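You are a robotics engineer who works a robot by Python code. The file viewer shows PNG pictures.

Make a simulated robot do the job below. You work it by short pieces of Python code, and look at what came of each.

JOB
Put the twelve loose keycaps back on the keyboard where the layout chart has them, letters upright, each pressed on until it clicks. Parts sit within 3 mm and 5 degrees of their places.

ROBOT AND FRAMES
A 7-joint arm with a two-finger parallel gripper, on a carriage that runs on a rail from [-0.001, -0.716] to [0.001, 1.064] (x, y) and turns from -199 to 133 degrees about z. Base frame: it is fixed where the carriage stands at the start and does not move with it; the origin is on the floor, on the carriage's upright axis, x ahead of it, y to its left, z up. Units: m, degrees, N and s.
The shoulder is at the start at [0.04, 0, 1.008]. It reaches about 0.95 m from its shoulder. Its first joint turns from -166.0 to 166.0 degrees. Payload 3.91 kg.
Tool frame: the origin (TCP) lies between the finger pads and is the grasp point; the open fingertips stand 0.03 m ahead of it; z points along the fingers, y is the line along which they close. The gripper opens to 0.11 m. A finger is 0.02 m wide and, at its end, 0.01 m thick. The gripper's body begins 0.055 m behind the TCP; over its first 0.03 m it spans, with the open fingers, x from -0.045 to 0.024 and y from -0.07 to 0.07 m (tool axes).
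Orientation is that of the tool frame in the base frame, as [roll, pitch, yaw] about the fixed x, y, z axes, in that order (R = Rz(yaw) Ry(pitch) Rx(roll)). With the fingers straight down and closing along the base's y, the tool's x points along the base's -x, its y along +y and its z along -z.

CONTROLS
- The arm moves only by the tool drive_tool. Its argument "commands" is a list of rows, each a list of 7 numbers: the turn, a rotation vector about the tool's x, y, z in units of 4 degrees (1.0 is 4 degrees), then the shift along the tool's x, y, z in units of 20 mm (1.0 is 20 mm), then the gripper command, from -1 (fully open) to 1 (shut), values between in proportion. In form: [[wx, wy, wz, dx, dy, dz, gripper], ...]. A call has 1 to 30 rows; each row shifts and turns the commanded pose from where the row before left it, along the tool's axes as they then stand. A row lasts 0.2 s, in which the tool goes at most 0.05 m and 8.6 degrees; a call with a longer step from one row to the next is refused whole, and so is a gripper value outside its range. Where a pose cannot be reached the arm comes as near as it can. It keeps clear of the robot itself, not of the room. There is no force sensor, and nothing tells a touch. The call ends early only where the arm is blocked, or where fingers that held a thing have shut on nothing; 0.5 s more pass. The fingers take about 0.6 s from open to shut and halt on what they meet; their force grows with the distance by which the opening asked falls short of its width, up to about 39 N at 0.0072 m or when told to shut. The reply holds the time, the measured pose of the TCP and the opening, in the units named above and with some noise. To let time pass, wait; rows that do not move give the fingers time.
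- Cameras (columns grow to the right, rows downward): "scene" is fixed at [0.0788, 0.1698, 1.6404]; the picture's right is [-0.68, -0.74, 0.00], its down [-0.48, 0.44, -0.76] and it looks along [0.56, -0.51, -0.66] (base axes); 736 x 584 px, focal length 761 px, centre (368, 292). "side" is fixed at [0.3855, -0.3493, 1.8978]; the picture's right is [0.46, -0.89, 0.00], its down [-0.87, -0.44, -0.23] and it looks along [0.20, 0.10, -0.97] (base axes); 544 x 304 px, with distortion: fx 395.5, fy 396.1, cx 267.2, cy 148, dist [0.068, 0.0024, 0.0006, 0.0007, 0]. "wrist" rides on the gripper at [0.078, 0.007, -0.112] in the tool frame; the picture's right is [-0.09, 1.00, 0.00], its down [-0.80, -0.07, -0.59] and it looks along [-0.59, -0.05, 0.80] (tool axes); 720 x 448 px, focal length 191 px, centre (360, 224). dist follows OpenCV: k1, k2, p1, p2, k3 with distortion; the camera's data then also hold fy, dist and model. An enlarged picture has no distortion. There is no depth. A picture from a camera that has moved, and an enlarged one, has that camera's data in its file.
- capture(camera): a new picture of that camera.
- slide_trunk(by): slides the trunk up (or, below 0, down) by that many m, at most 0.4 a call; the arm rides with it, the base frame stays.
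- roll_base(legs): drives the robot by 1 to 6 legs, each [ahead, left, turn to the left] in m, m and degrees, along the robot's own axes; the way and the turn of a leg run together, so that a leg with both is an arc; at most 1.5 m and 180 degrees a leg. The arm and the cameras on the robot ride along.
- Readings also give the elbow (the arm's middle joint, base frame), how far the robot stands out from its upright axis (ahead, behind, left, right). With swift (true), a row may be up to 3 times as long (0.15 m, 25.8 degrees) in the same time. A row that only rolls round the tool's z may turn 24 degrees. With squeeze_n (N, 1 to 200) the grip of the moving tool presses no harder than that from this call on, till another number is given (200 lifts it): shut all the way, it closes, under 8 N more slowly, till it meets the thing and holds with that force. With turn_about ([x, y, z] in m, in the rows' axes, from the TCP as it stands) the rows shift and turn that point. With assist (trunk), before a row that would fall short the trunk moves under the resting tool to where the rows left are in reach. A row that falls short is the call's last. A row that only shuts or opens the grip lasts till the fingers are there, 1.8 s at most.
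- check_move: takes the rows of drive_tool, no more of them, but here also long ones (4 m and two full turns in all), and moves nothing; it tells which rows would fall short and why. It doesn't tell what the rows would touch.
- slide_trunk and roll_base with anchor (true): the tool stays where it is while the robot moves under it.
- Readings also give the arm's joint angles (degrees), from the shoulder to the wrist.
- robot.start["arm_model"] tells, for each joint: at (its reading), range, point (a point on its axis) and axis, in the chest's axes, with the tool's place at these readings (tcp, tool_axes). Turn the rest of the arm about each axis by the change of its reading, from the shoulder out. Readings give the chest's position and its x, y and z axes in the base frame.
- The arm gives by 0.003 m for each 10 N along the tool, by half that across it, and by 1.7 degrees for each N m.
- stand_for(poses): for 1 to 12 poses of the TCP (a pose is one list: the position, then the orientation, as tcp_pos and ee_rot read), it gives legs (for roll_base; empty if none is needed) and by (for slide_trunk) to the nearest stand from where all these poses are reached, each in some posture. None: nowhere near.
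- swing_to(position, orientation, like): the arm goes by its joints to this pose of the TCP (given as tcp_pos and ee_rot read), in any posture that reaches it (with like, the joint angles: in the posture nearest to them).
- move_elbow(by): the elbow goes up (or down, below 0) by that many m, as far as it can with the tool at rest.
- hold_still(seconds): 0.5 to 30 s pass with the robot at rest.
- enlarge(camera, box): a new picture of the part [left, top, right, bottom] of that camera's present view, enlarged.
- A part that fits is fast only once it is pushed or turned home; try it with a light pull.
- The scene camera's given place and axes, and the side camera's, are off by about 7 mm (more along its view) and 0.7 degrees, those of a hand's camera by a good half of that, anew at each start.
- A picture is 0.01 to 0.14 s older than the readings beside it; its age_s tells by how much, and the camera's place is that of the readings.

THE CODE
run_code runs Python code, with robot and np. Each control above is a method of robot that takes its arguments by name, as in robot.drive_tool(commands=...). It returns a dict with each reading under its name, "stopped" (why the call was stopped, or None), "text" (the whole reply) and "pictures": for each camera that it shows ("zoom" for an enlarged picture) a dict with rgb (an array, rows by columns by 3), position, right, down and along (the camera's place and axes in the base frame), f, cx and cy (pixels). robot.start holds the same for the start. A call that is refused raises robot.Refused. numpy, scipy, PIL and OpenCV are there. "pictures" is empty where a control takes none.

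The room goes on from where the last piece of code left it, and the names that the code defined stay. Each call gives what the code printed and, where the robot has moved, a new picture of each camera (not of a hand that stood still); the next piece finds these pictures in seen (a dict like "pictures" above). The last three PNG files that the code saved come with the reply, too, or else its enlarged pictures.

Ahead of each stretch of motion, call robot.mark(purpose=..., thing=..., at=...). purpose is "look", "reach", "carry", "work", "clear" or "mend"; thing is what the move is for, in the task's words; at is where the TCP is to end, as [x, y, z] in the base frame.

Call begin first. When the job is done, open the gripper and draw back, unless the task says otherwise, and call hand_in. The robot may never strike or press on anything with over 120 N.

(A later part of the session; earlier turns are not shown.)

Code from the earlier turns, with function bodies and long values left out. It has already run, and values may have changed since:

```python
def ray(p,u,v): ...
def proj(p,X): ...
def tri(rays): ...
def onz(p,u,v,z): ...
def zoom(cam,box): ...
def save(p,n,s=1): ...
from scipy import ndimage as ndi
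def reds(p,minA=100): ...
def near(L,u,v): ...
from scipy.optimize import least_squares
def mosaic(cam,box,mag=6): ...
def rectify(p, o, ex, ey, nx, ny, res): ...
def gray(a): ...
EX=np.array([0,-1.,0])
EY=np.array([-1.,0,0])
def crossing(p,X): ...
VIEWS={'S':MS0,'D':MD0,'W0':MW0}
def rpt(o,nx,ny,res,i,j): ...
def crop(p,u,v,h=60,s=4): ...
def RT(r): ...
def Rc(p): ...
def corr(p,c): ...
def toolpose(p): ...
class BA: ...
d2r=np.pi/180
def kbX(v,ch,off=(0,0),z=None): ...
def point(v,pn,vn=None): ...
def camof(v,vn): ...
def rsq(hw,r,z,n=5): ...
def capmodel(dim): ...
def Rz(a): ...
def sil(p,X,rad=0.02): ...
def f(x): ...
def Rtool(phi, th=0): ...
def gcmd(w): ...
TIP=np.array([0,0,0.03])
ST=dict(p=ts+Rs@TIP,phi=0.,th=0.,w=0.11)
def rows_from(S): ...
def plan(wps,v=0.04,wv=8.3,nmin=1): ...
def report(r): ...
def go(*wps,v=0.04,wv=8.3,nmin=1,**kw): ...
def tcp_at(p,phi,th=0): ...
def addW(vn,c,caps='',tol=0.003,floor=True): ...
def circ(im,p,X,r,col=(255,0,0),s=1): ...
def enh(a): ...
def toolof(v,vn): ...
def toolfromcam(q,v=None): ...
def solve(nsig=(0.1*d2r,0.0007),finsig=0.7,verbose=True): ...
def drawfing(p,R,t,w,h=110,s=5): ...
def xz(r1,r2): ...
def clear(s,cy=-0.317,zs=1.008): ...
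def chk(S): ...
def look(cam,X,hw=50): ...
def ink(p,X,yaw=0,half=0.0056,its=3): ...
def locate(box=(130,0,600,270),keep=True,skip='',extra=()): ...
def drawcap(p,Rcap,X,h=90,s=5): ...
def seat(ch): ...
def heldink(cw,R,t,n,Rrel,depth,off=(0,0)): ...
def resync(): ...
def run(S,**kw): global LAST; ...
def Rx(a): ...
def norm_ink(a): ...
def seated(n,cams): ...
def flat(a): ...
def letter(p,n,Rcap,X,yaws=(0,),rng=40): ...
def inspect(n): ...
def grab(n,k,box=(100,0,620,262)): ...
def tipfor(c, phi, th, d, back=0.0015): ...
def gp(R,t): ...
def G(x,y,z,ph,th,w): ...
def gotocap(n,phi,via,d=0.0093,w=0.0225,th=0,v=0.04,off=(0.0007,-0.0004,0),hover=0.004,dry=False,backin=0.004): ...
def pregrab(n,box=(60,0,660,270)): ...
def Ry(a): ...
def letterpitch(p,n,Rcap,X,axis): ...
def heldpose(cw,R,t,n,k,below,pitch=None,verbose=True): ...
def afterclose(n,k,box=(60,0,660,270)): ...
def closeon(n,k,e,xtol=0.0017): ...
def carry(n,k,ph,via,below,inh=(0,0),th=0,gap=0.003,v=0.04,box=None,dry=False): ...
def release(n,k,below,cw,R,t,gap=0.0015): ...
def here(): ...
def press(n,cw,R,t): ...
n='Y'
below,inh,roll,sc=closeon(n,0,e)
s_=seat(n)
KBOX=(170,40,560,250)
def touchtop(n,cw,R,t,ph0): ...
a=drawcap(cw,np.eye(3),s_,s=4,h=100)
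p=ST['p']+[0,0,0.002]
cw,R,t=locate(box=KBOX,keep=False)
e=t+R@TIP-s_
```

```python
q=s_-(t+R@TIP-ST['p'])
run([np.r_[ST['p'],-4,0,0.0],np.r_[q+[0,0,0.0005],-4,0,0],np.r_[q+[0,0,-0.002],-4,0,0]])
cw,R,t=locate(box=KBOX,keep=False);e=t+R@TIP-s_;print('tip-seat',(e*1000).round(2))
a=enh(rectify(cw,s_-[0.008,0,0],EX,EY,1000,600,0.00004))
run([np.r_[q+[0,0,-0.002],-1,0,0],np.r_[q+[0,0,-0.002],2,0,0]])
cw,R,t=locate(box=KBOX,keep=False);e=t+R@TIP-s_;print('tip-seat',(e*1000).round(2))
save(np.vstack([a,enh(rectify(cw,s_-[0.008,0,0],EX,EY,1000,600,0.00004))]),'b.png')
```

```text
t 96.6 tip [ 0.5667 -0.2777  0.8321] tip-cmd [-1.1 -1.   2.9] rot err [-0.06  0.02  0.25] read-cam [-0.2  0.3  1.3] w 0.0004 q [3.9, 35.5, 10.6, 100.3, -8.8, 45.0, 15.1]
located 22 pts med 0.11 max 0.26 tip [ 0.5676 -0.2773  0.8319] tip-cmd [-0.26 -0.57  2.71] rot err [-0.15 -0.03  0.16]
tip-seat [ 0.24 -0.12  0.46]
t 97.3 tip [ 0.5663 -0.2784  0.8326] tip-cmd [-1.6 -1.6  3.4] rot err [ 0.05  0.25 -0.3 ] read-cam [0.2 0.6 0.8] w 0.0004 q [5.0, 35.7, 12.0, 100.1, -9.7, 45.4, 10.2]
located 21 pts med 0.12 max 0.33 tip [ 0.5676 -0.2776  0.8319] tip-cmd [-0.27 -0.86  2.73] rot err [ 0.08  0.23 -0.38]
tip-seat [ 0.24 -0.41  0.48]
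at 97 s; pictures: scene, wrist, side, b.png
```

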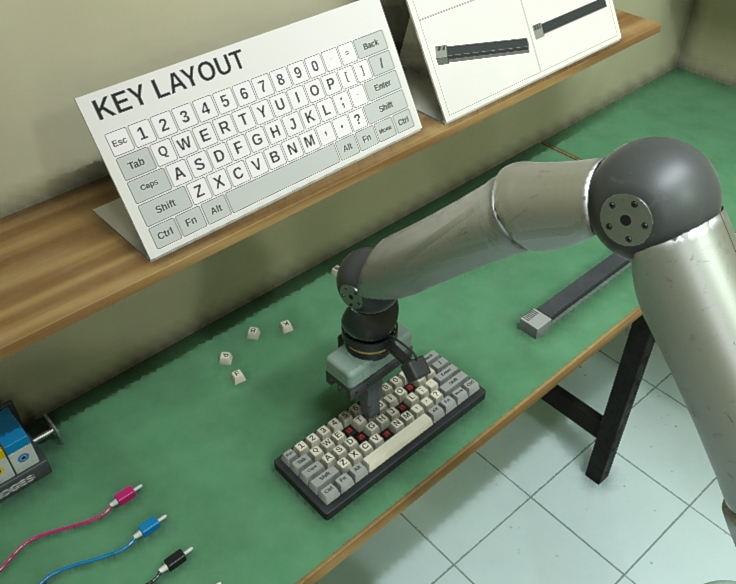

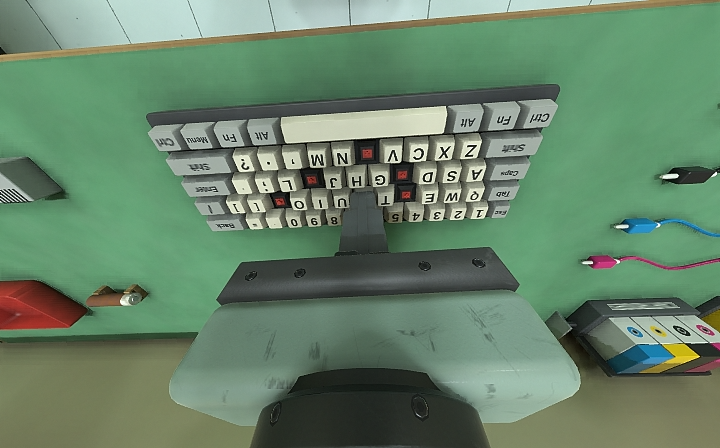

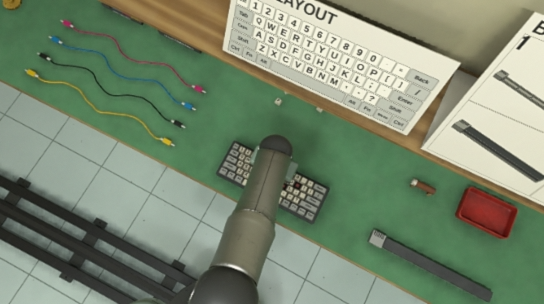

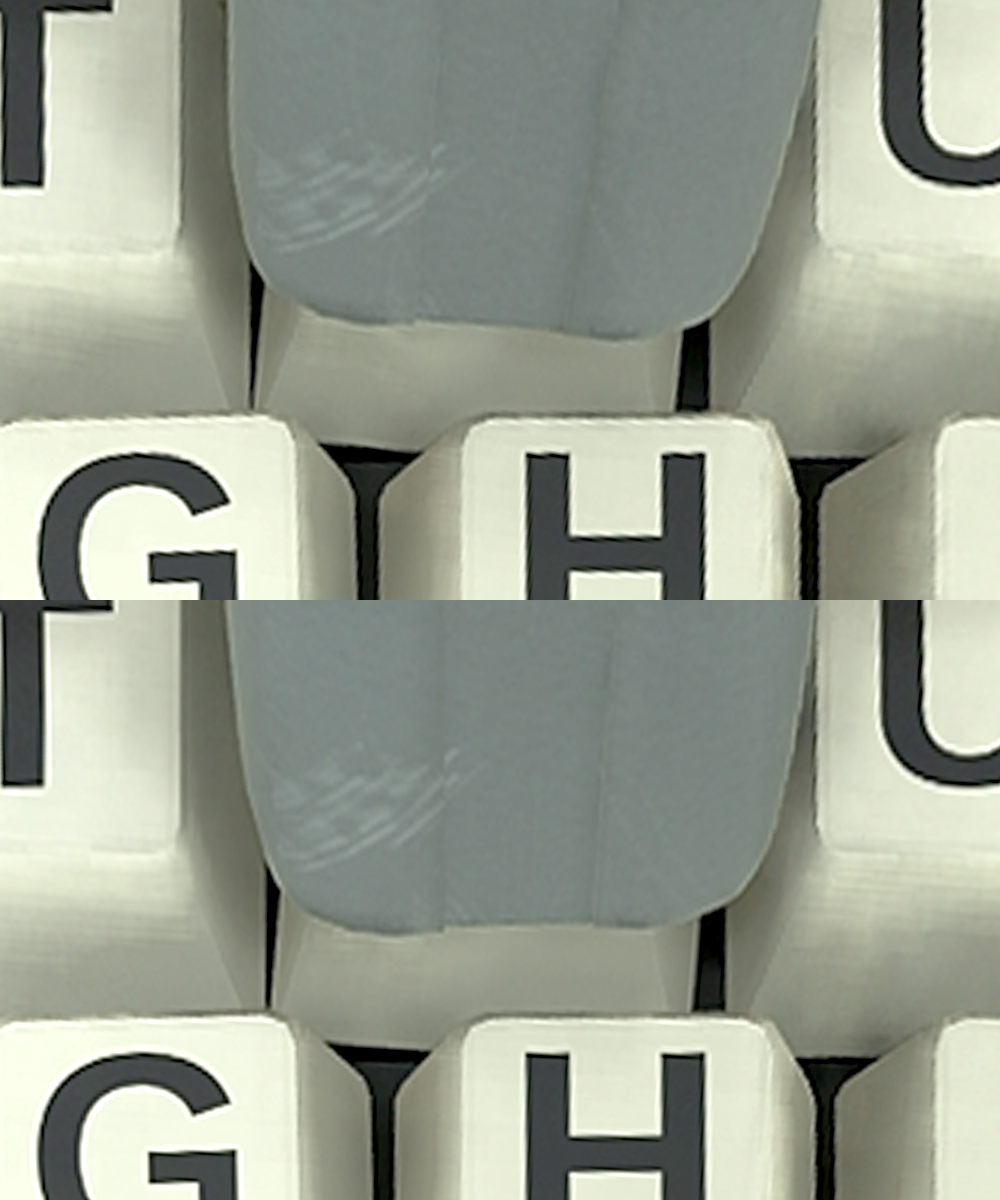

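```python
def edgeang(p,P0,dirv,L,half=0.0007,pol=None,res=0.00002):
    # straight edge near P0 along dirv (horizontal); returns angle (deg, ccw) and offset along the left normal
    d=np.array(dirv,float);nrm=np.cross([0,0,1.],d)
    nx=int(L/0.0001);ny=int(2*half/res)
    I,J=np.meshgrid((np.arange(nx)-nx/2+.5)*0.0001,(np.arange(ny)-ny/2+.5)*res)
    X=np.array(P0)+I[...,None]*d+J[...,None]*nrm;uv=proj(p,X.reshape(-1,3)).reshape(ny,nx,2)-.5
    g=ndi.map_coordinates(gray(p['rgb']),[uv[...,1],uv[...,0]],order=1)
    gr=ndi.gaussian_filter(g,(3,1),order=(1,0));gr=np.abs(gr) if pol is None else gr*pol
    k=np.clip(gr.argmax(0),1,ny-2);i=np.arange(nx);a,b,c_=gr[k-1,i],gr[k,i],gr[k+1,i]
    y=(k+np.clip(0.5*(a-c_)/(a-2*b+c_-1e-9),-1,1)-ny/2+.5)*res;x=I[0]
    s=least_squares(lambda q:(q[0]*x+q[1]*1e-3-y)*1e3,[0,np.median(y)*1e3],loss='cauchy',f_scale=0.03)
    return round(float(np.degrees(np.arctan(s.x[0])+np.arctan2(d[1],d[0]))),2),round(float(s.x[1]),2),round(float(np.median(np.abs(s.fun))),3)
def yedges(cw,yaw=-5,cen=(0,0.0002)):
    b=s_+[cen[0],cen[1],-0.0107];Rr=Rz(yaw)
    print('left',edgeang(cw,b+Rr@[-0.0045,0.009,0],Rr[:,0],0.004,pol=-1),'right',edgeang(cw,b+Rr@[-0.0052,-0.009,0],Rr[:,0],0.003,pol=1),
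      'front',edgeang(cw,b+Rr@[-0.009,0.0047,0],Rr[:,1],0.0036,pol=-1),'| U left',edgeang(cw,seat('U')+[-0.0055,0.009,-0.0107],[1,0,0],0.003,pol=-1),'H front/back',edgeang(cw,seat('U')+[-0.009,0.0047,-0.0107],[0,1,0],0.0036,pol=-1))
yedges(cw)
print([(k,VIEWS[k].get('cam')) for k in list(VIEWS)[-2:]])
```

```text
left (-5.32, -0.13, 0.019) right (-6.94, -0.18, 0.011) front (85.9, 0.23, 0.006) | U left (0.2, 0.13, 0.013) H front/back (90.42, 0.26, 0.022)
[('W19', 'wrist'), ('W20', 'wrist')]
at 97 s; pictures: none, as the robot has not moved
```

```python
q=q+[0,0.0003,0]
run([np.r_[q+[0,0,-0.006],2,0,0],np.r_[q+[0,0,-0.006],4,0,0],np.r_[q+[0,0,-0.006],6,0,0],np.r_[q+[0,0,-0.006],8,0,0]])
cw,R,t=locate(box=KBOX,keep=False);e=t+R@TIP-s_;print('tip-seat',(e*1000).round(2));yedges(cw)
save(np.vstack([a,enh(rectify(cw,s_-[0.008,0,0],EX,EY,1000,600,0.00004))]),'b.png')
```

```text
t 98.4 tip [ 0.5671 -0.279   0.8323] tip-cmd [-0.7 -2.6  7.1] rot err [ 0.17  0.13 -0.24] read-cam [-0.5  1.4  1. ] w 0.0004 q [6.3, 35.9, 13.6, 100.0, -10.7, 45.5, 4.8]
located 21 pts med 0.11 max 0.36 tip [ 0.5677 -0.2774  0.8319] tip-cmd [-0.1  -0.99  6.7 ] rot err [ 0.28  0.14 -0.29]
tip-seat [ 0.4  -0.25  0.45]
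left (-4.68, -0.16, 0.02) right (-5.21, -0.24, 0.012) front (85.71, 0.22, 0.017) | U left (0.64, 0.1, 0.002) H front/back (89.01, 0.24, 0.019)
at 98 s; pictures: scene, wrist, side, b.png
```

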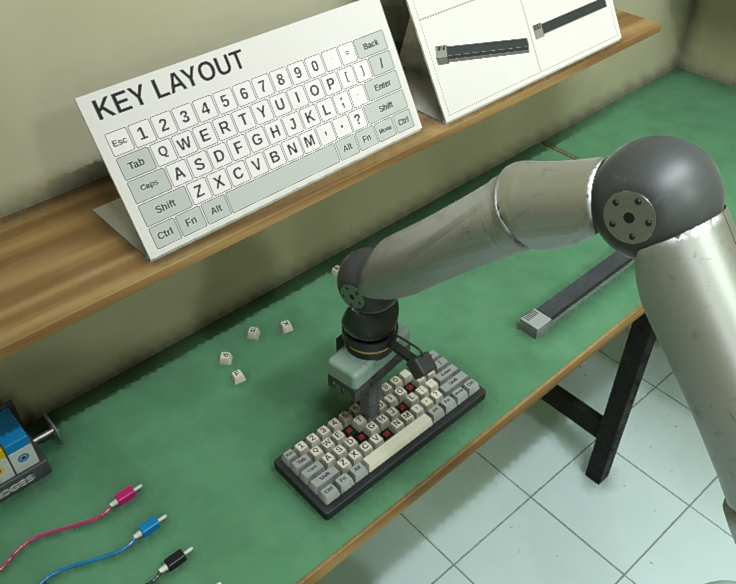

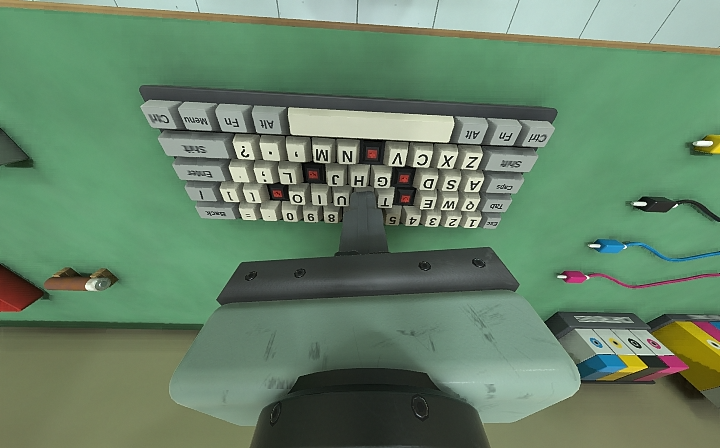

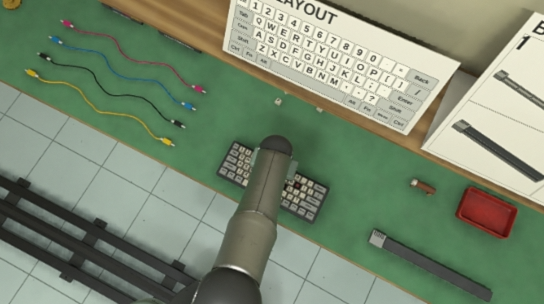

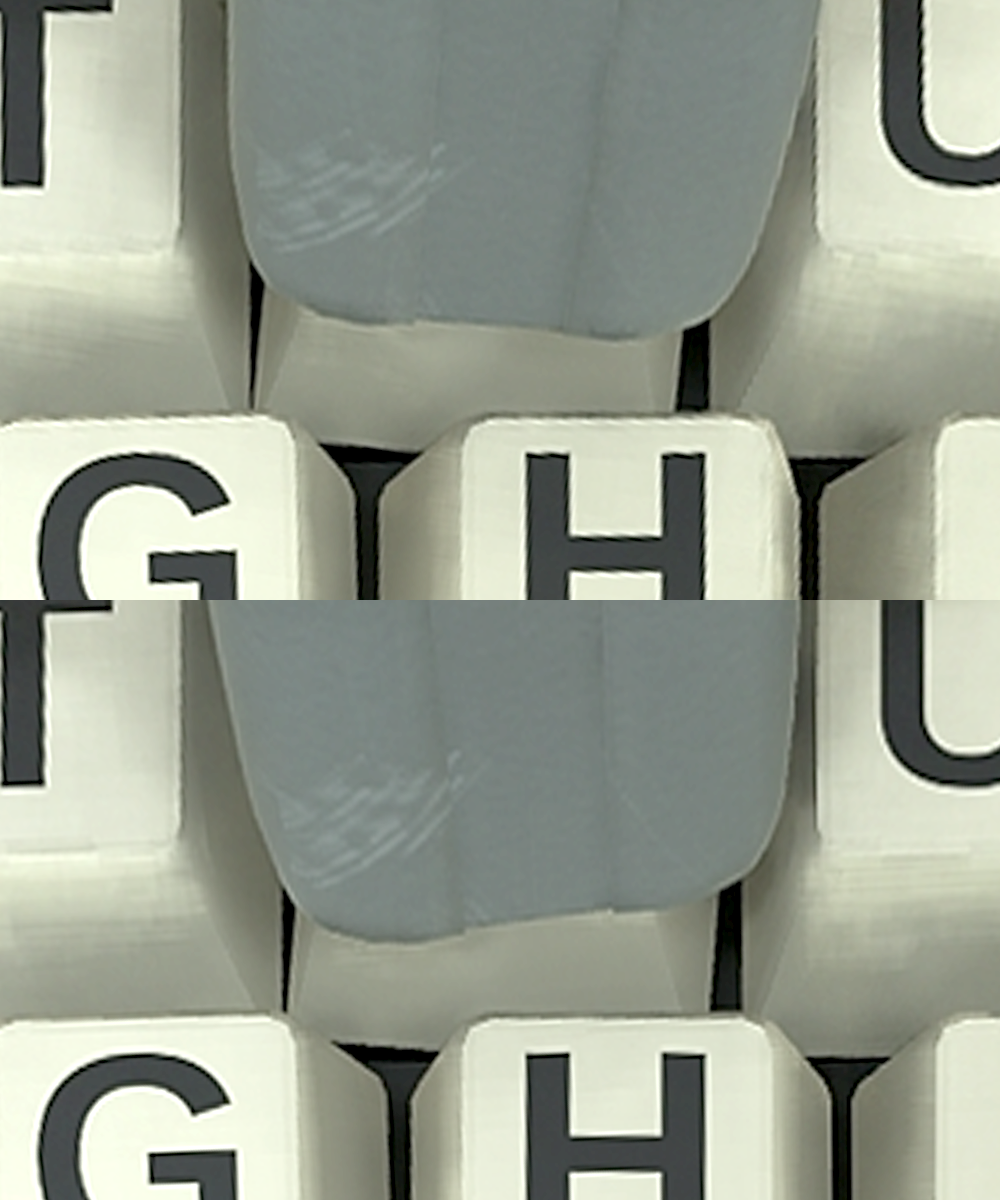

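```python
robot.mark(purpose='clear',thing='keycap Y',at=tcp_at(s_+[0,0,0.008],0))
run([np.r_[q+[0,0,0.002],8,0,0],np.r_[q+[0,0,0.008],4,0,0.0225]])
cw,R,t=locate(box=KBOX,keep=True);sc_=look('scene',s_);seated(n,[cw,sc_])
def symyaw(p,X,half=0.0052):
    # yaw of a left-right symmetric letter from its mirror symmetry
    N=int(2*half/0.00005)
    def f(x):
        Rr=Rz(x[0]);I,J=np.meshgrid((np.arange(N)-N/2+.5)*0.00005,(np.arange(N)-N/2+.5)*0.00005)
        P=X+Rr@np.array([0.0006,x[1]*0.0001,0])+I[...,None]*(Rr@EX)+J[...,None]*(Rr@EY)*0.92;uv=proj(p,P.reshape(-1,3)).reshape(N,N,2)-.5
        g=ndi.map_coordinates(GG,[uv[...,1],uv[...,0]],order=1);g=ndi.gaussian_filter(g,2)
        g=np.clip(g/ndi.gaussian_filter(ndi.grey_closing(g,size=(65,65)),6),0.45,0.8);g=ndi.gaussian_filter(g,3)
        return (g-g[:,::-1]).ravel()
    GG=gray(p['rgb']);x=np.zeros(2)
    for it in range(15):
        e=f(x);J=np.stack([(f(x+d*.5)-f(x-d*.5)) for d in np.eye(2)],1);x=x-np.clip(np.linalg.lstsq(J,e,rcond=None)[0],-2,2)
    return x.round(2),round(float(np.abs(f(x)).mean()),4)
for ch in 'YHVAMXI': print(ch,symyaw(cw,seat(ch)))
b=s_+[0,0.0002,0];Rr=Rz(-5)
print('top front',edgeang(cw,b+Rr@[-0.0062,0,0],Rr[:,1],0.009,pol=1),'top back',edgeang(cw,b+Rr@[0.0064,0,0],Rr[:,1],0.009,pol=1))
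b=s_+[0,0.0002,-0.0107]
print('left',edgeang(cw,b+Rr@[0,0.009,0],Rr[:,0],0.012,pol=-1),'right',edgeang(cw,b+Rr@[0,-0.009,0],Rr[:,0],0.012,pol=1))
save(enh(rectify(cw,s_,EX,EY,1000,1000,0.00004)),'b.png')
```

```text
t 99.3 tip [ 0.5668 -0.2771  0.8406] tip-cmd [-1.  -0.6  1.4] rot err [ 0.32  0.36 -0.24] read-cam [ 1.8 -0.2  2.1] w 0.0232 q [5.7, 35.1, 12.8, 99.7, -9.6, 46.5, 7.9]
located 20 pts med 0.12 max 0.37 tip [ 0.5687 -0.2774  0.8399] tip-cmd [ 0.9  -0.98  0.74] rot err [ 0.28  0.27 -0.21]
  Y wrist [-0.06  0.21] yaw -6.1 score 0.97
  Y scene [-0.1  0.2] yaw -5.7 score 0.78
Y (array([-5.77,  1.12]), 0.0007)
H (array([-0.01,  1.16]), 0.0007)
V (array([0.  , 1.27]), 0.0009)
A (array([1.32, 1.42]), 0.001)
M (array([-2.31,  1.02]), 0.0021)
X (array([-0.04,  1.31]), 0.0032)
I (array([0.01, 1.  ]), 0.0004)
top front (83.99, 0.01, 0.034) top back (83.61, 0.11, 0.04)
left (-5.77, -0.13, 0.019) right (-5.74, -0.19, 0.019)
at 99 s; pictures: scene, wrist, side, b.png
```

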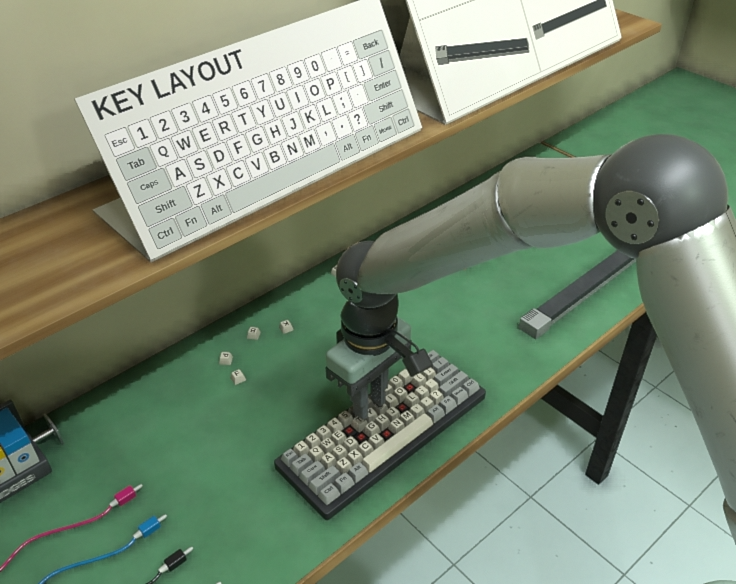

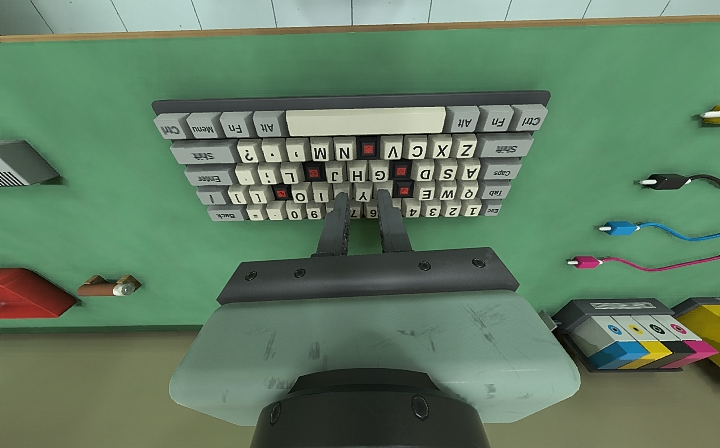

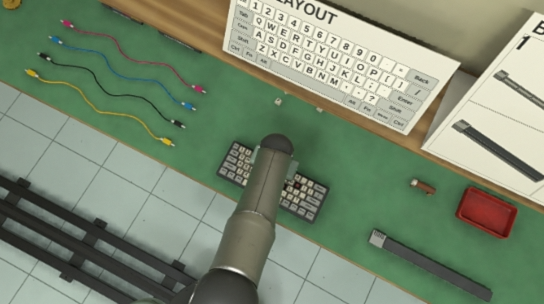

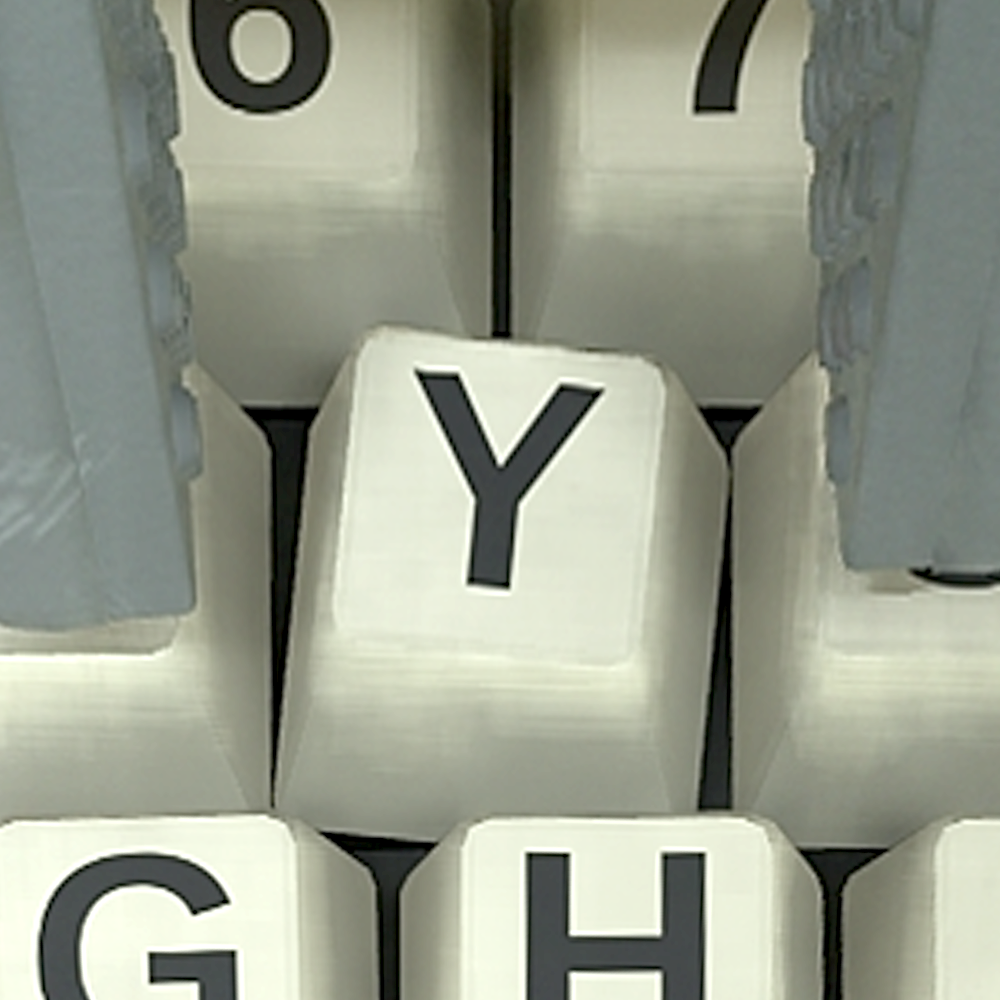

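```python
def G0(x,y,z,ph,th,w): return np.r_[tipfor(np.array([x,y,z]),ph,th,0,back=0),ph,th,w]
def corner(R,t): return t+R@TIP+np.sign(ST['th'])*0.01*R[:,0]
tgt=s_+[0,0.0024,0];ph=-97;th=-45
robot.mark(purpose='mend',thing='keycap Y',at=tcp_at(tipfor(tgt,ph,th,0.002,0),ph,th))
S=plan([G0(*(tgt+[0,0,0.012]),-45,-22,0.019),G0(*(tgt+[0,0,0.003]),ph,th,0.019)]);S[:,5]=0.019
print(chk(S),robot.check_move(commands=rows_from(S))['text'],[round((s[2]-0.01*abs(np.sin(s[4]*d2r))-s_[2])*1000,1) for s in S])
r=run(S);print(r['elbow'])
cw,R,t=locate(box=KBOX,keep=True);e=corner(R,t)-tgt;print('corner-target',(e*1000).round(2))
save(np.hstack([drawcap(cw,np.eye(3),s_,s=2,h=200),drawcap(look('scene',s_),np.eye(3),s_,s=2,h=200)]),'a.png')
```

```text
{'n': 16, 'reach': np.float64(0.585), 'shelf': np.float64(0.0323), 'wall': np.float64(0.2259)} every row is in reach [np.float64(8.3), np.float64(9.2), np.float64(10.4), np.float64(11.3), np.float64(12.0), np.float64(12.3), np.float64(12.3), np.float64(11.9), np.float64(11.3), np.float64(10.5), np.float64(9.5), np.float64(8.2), np.float64(6.8), np.float64(5.0), np.float64(3.7), np.float64(3.0)]
t 103.0 tip [ 0.5675 -0.2687  0.8426] tip-cmd [-0.7 -0.9  1.1] rot err [ 0.21  0.03 -0.23] read-cam [ 0.8 -0.3  1. ] w 0.0192 q [23.6, 41.2, 13.5, 102.7, 47.4, 53.2, 49.8]
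[0.299, -0.419, 1.2721]
located 13 pts med 0.14 max 0.62 tip [ 0.5688 -0.2694  0.8414] tip-cmd [ 0.63 -1.65 -0.09] rot err [ 0.25  0.1  -0.16]
corner-target [ 0.6  -1.62  2.88]
at 103 s; pictures: scene, wrist, side, a.png
```

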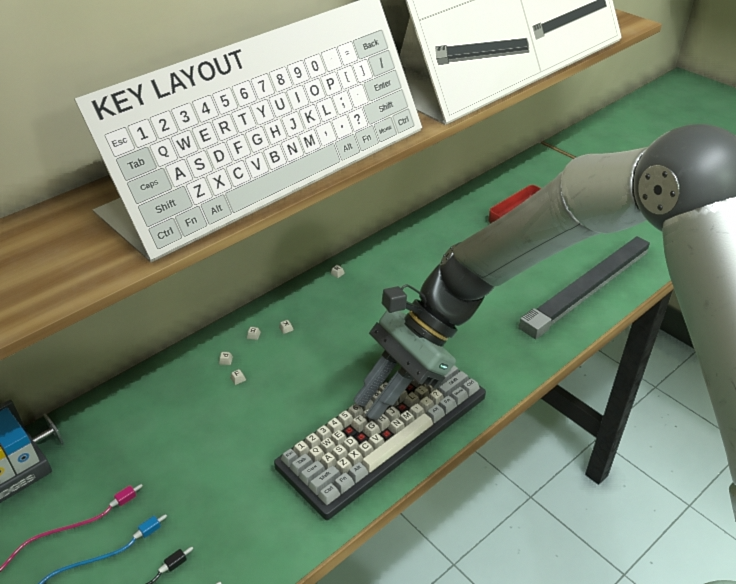

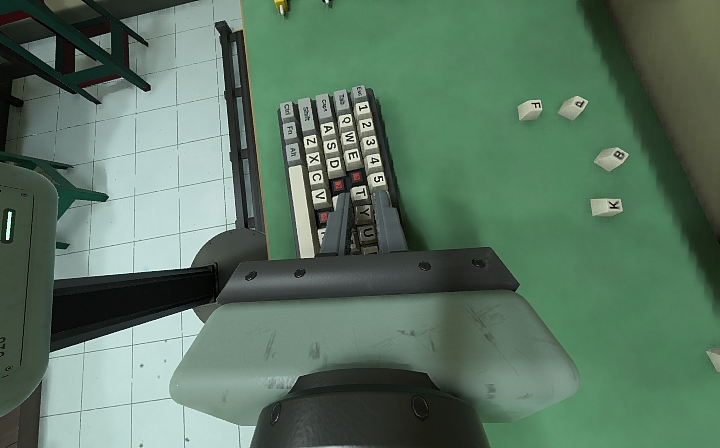

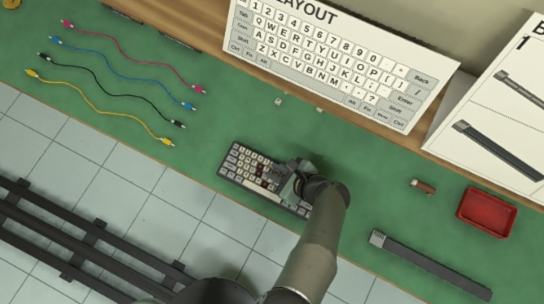

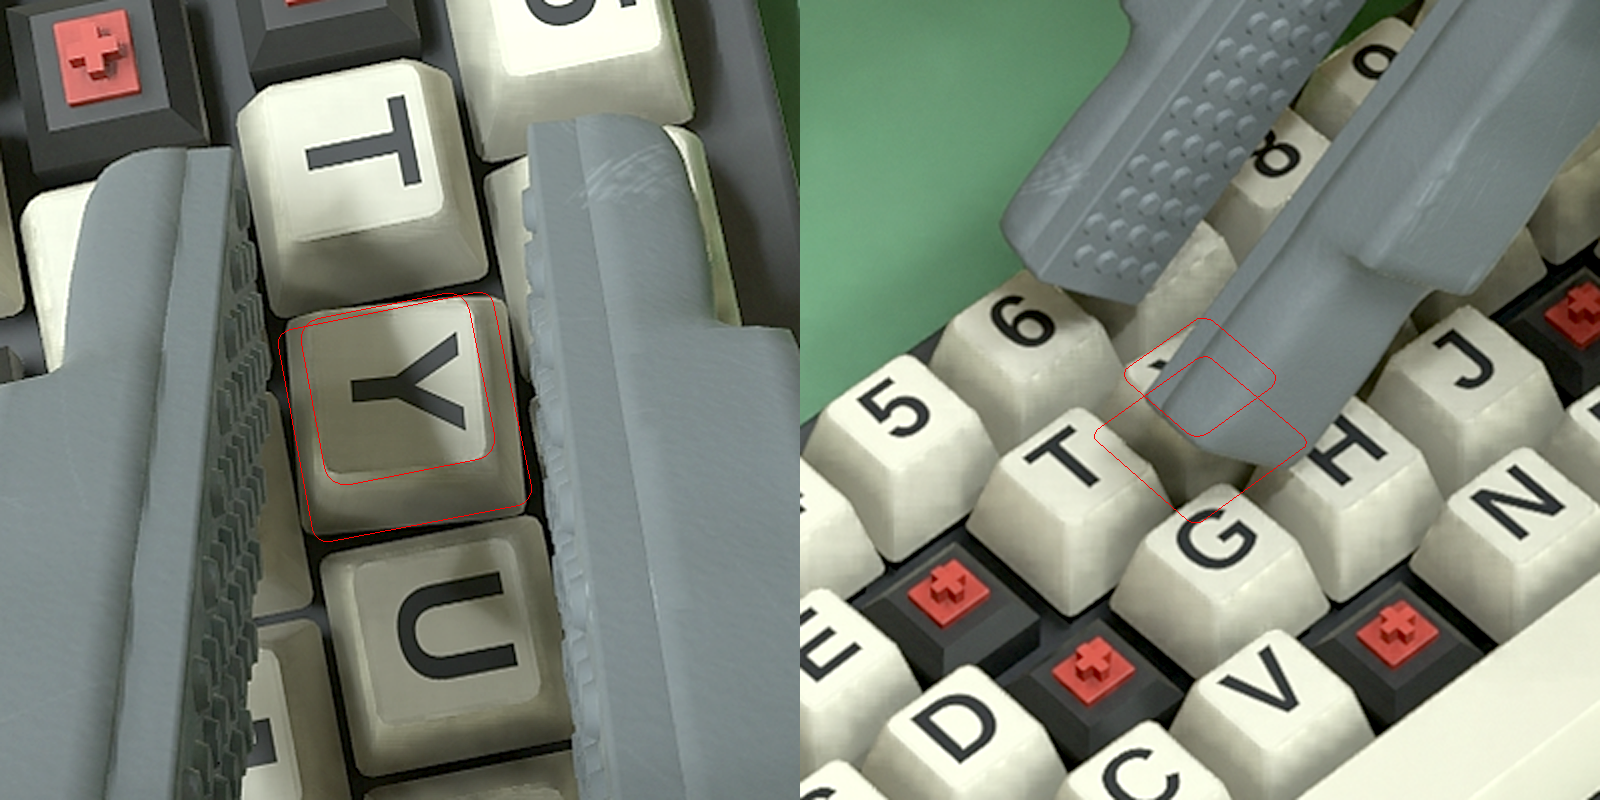

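```python
p=ST['p']-e+[0,0,-0.0023]
run([np.r_[p+[0,0,0.003],ph,th,0.019],np.r_[p,ph,th,0.019]])
cw,R,t=locate(box=(250,60,460,260),keep=False);e=corner(R,t)-tgt;print('corner-target',(e*1000).round(2))
a=drawcap(cw,np.eye(3),s_,s=3,h=130)
if e[2]<-0.0016 and abs(e[0])<0.0008:
    run([np.r_[p,ph,th,0.010]])
    cw,R,t=locate(box=(250,60,460,260),keep=False);e=corner(R,t)-tgt;print('corner-target',(e*1000).round(2));seated(n,[cw]);print(symyaw(cw,s_))
save(np.hstack([a,drawcap(cw,np.eye(3),s_,s=3,h=130)]),'a.png');save(drawcap(look('scene',s_),np.eye(3),s_,s=4,h=130),'b.png')
```

```text
t 103.8 tip [ 0.5665 -0.2671  0.8384] tip-cmd [-1.1 -0.9  2. ] rot err [ 0.18  0.11 -0.09] read-cam [ 1.2 -0.6  0.7] w 0.0192 q [23.5, 41.6, 13.6, 102.9, 47.5, 52.7, 49.4]
located 12 pts med 0.13 max 0.37 tip [ 0.5677 -0.268   0.837 ] tip-cmd [ 0.1  -1.83  0.7 ] rot err [ 0.12  0.18 -0.09]
corner-target [-0.53 -0.2  -1.49]
at 104 s; pictures: scene, wrist, side, a.png, b.png
```

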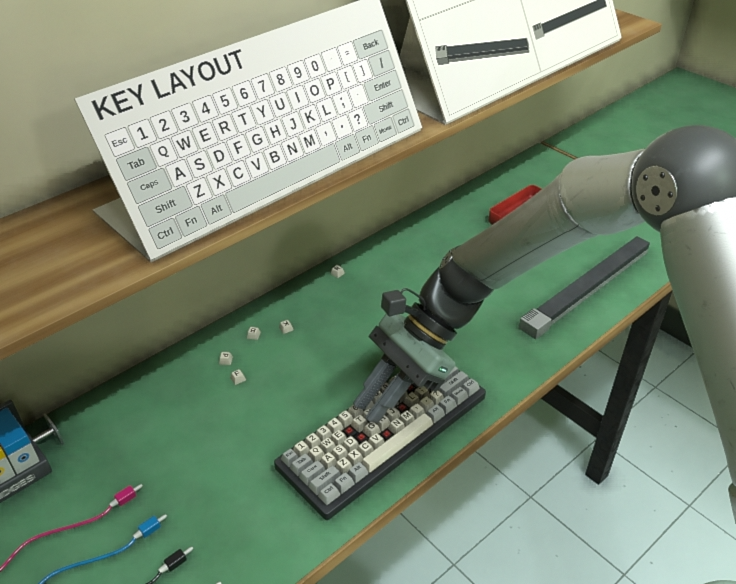

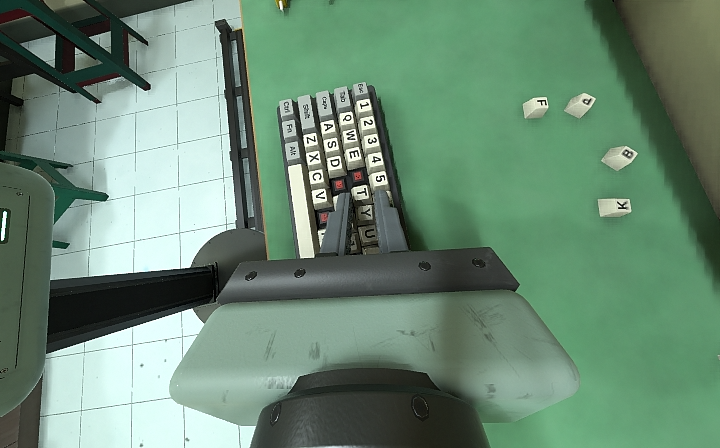

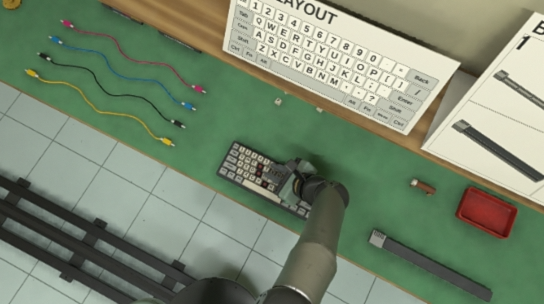

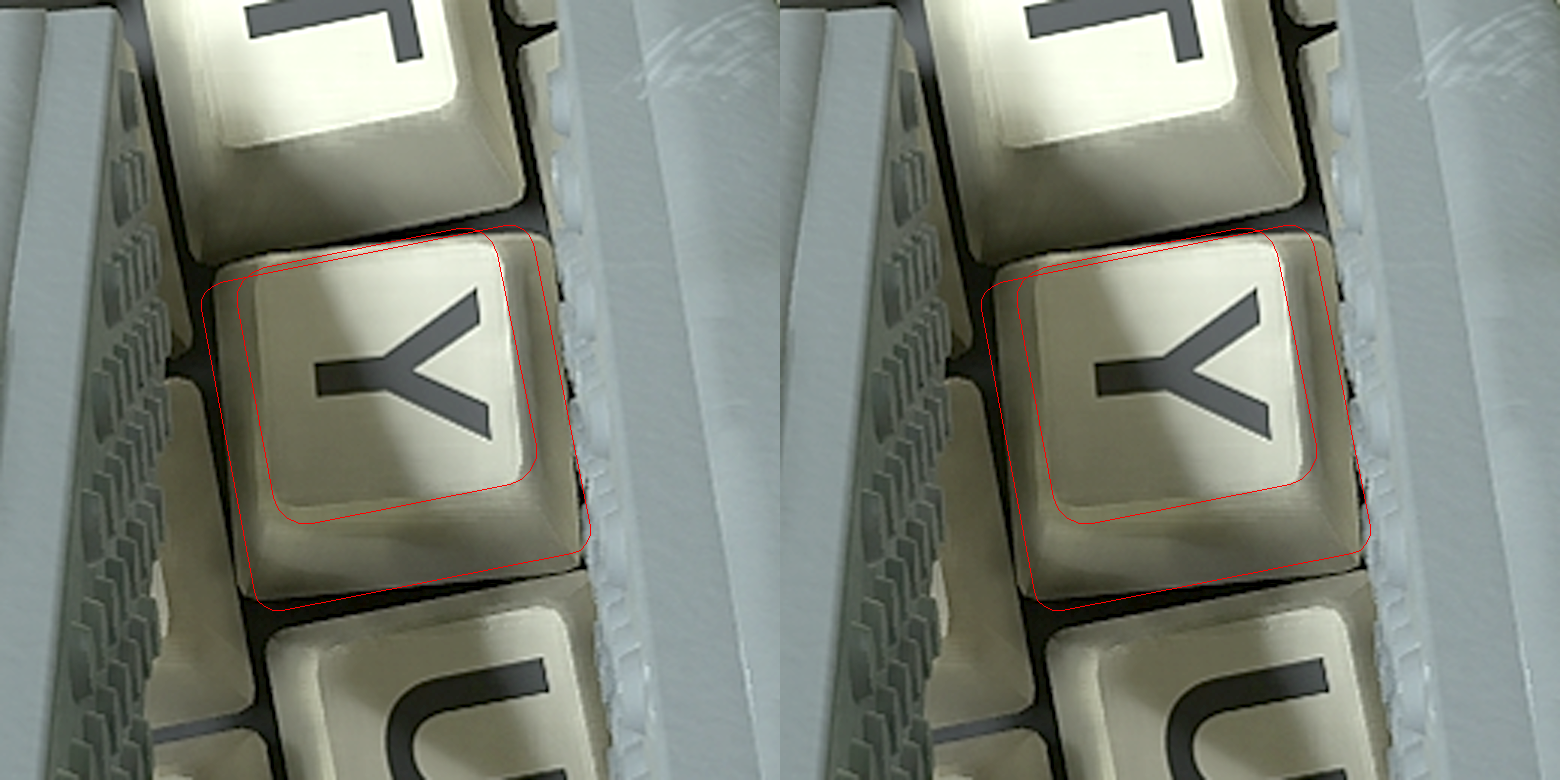

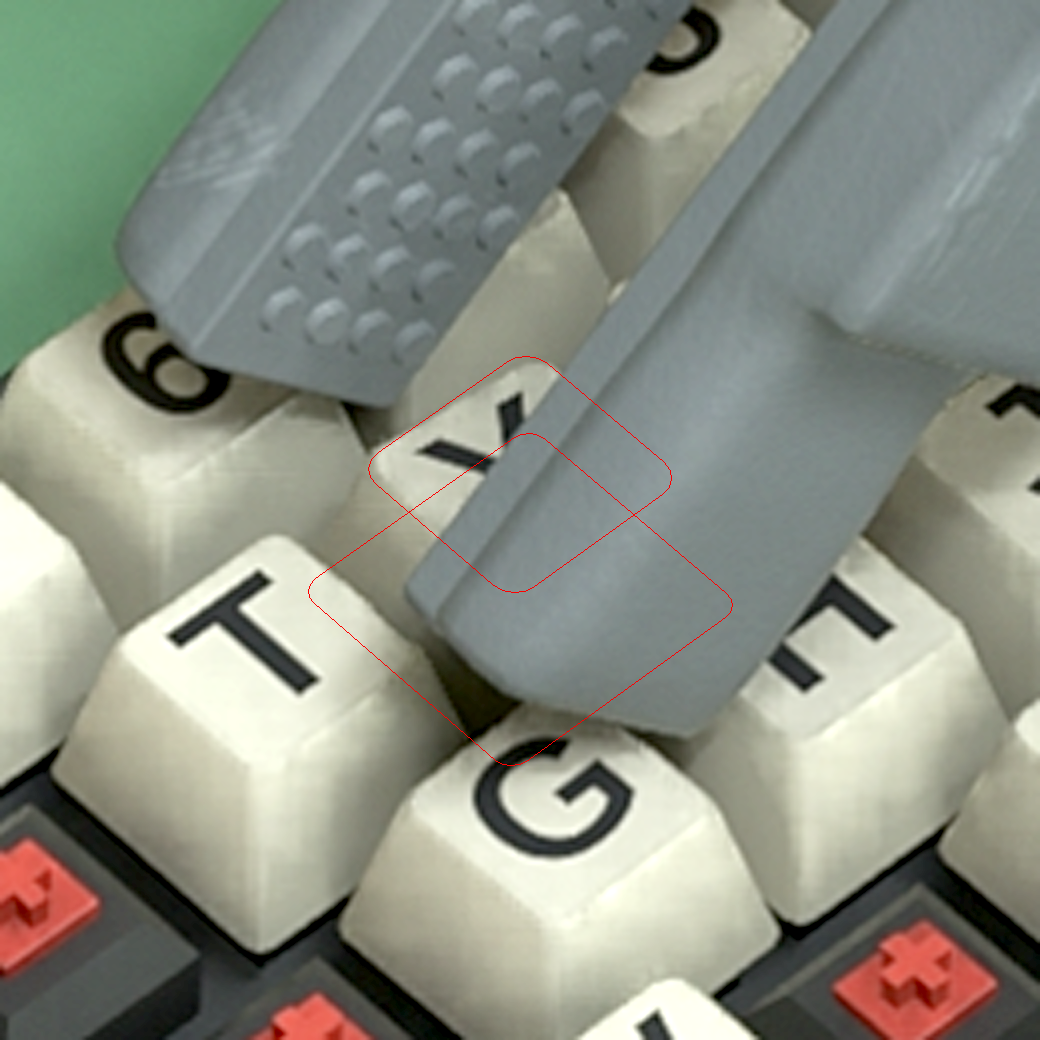

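```python
p=p+[0.0004,0,0]
run([np.r_[p,ph,th,0.019],np.r_[p,ph,th,0.010]])
cw,R,t=locate(box=(250,60,460,260),keep=False);e=corner(R,t)-tgt;print('corner-target',(e*1000).round(2));seated(n,[cw]);print(symyaw(cw,s_))
save(np.hstack([drawcap(cw,np.eye(3),s_,s=3,h=130),drawcap(look('scene',s_),np.eye(3),s_,s=3,h=130)]),'a.png')
```

```text
t 104.6 tip [ 0.5683 -0.2669  0.8382] tip-cmd [ 0.3 -0.7  1.8] rot err [ 0.22  0.04 -0.12] read-cam [ 1.  -0.8 -0.6] w 0.0125 q [23.6, 41.6, 13.6, 102.9, 47.6, 52.7, 49.3]
located 12 pts med 0.25 max 1.75 tip [ 0.5685 -0.2682  0.8372] tip-cmd [ 0.56 -2.01  0.9 ] rot err [ 0.15  0.14 -0.1 ]
corner-target [ 0.33 -0.37 -1.29]
  Y wrist [-0.02  0.16] yaw -6.3 score 0.97
(array([-5.79,  0.7 ]), 0.002)
at 105 s; pictures: scene, wrist, side, a.png
```

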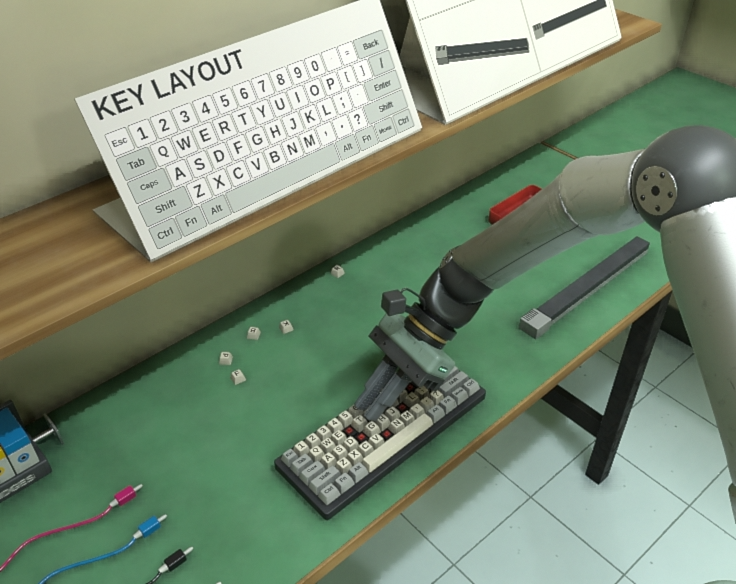

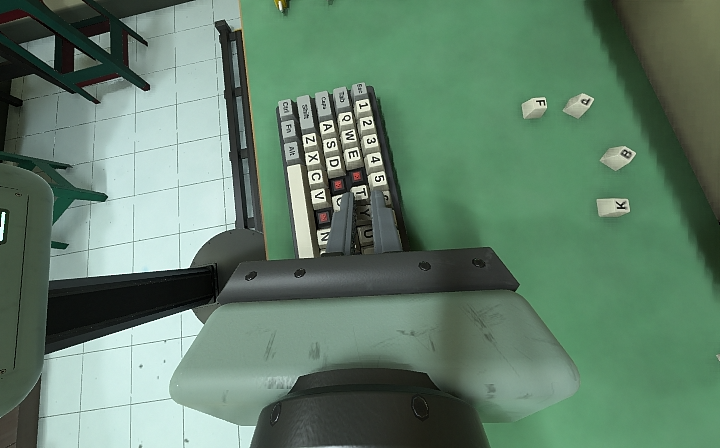

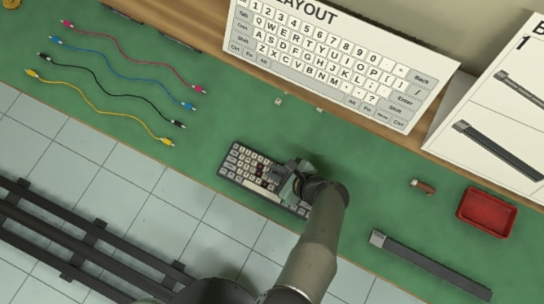

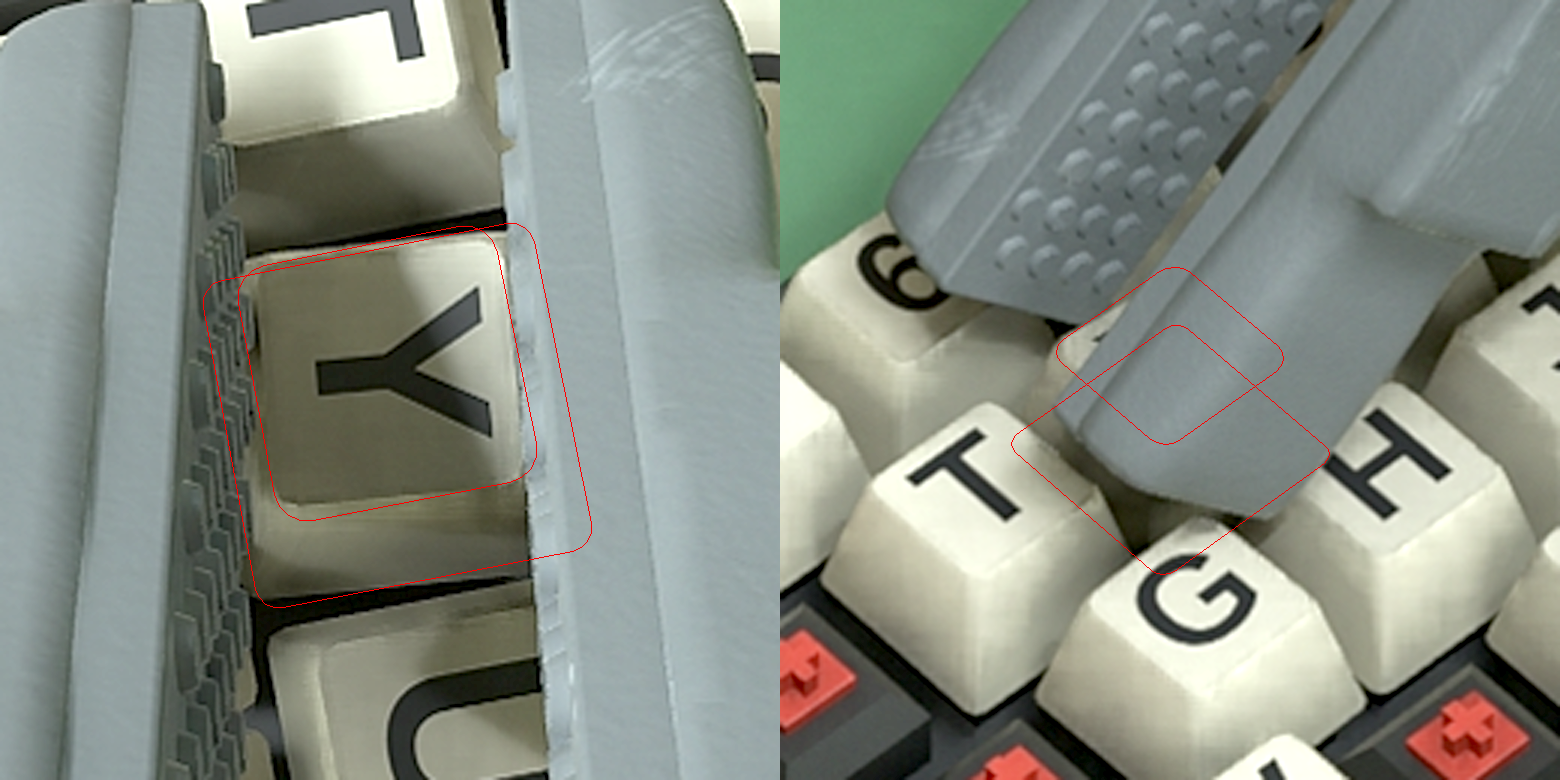

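```python
run([np.r_[p+[0,0,0.0045],ph,th,0.010]])
cw,R,t=locate(box=(250,60,460,260),keep=False);e=corner(R,t)-tgt;print('corner-target',(e*1000).round(2));seated(n,[cw]);print(symyaw(cw,s_))
save(np.hstack([drawcap(cw,np.eye(3),s_,s=3,h=130),drawcap(look('scene',s_),np.eye(3),s_,s=3,h=130)]),'a.png')
```

```text
t 105.2 tip [ 0.5692 -0.2658  0.8413] tip-cmd [1.2 0.3 0.5] rot err [ 0.26  0.17 -0.14] read-cam [-0.9 -1.1  1.1] w 0.0124 q [23.4, 41.2, 13.6, 102.8, 47.4, 53.0, 49.9]
located 12 pts med 0.08 max 0.38 tip [ 0.5693 -0.2673  0.8411] tip-cmd [ 1.33 -1.16  0.28] rot err [ 0.17  0.2  -0.1 ]
corner-target [1.09 0.47 2.59]
  Y wrist [0.72 1.78] yaw -6.4 score 0.96
(array([10.27,  3.84]), 0.0786)
at 105 s; pictures: scene, wrist, side, a.png
```

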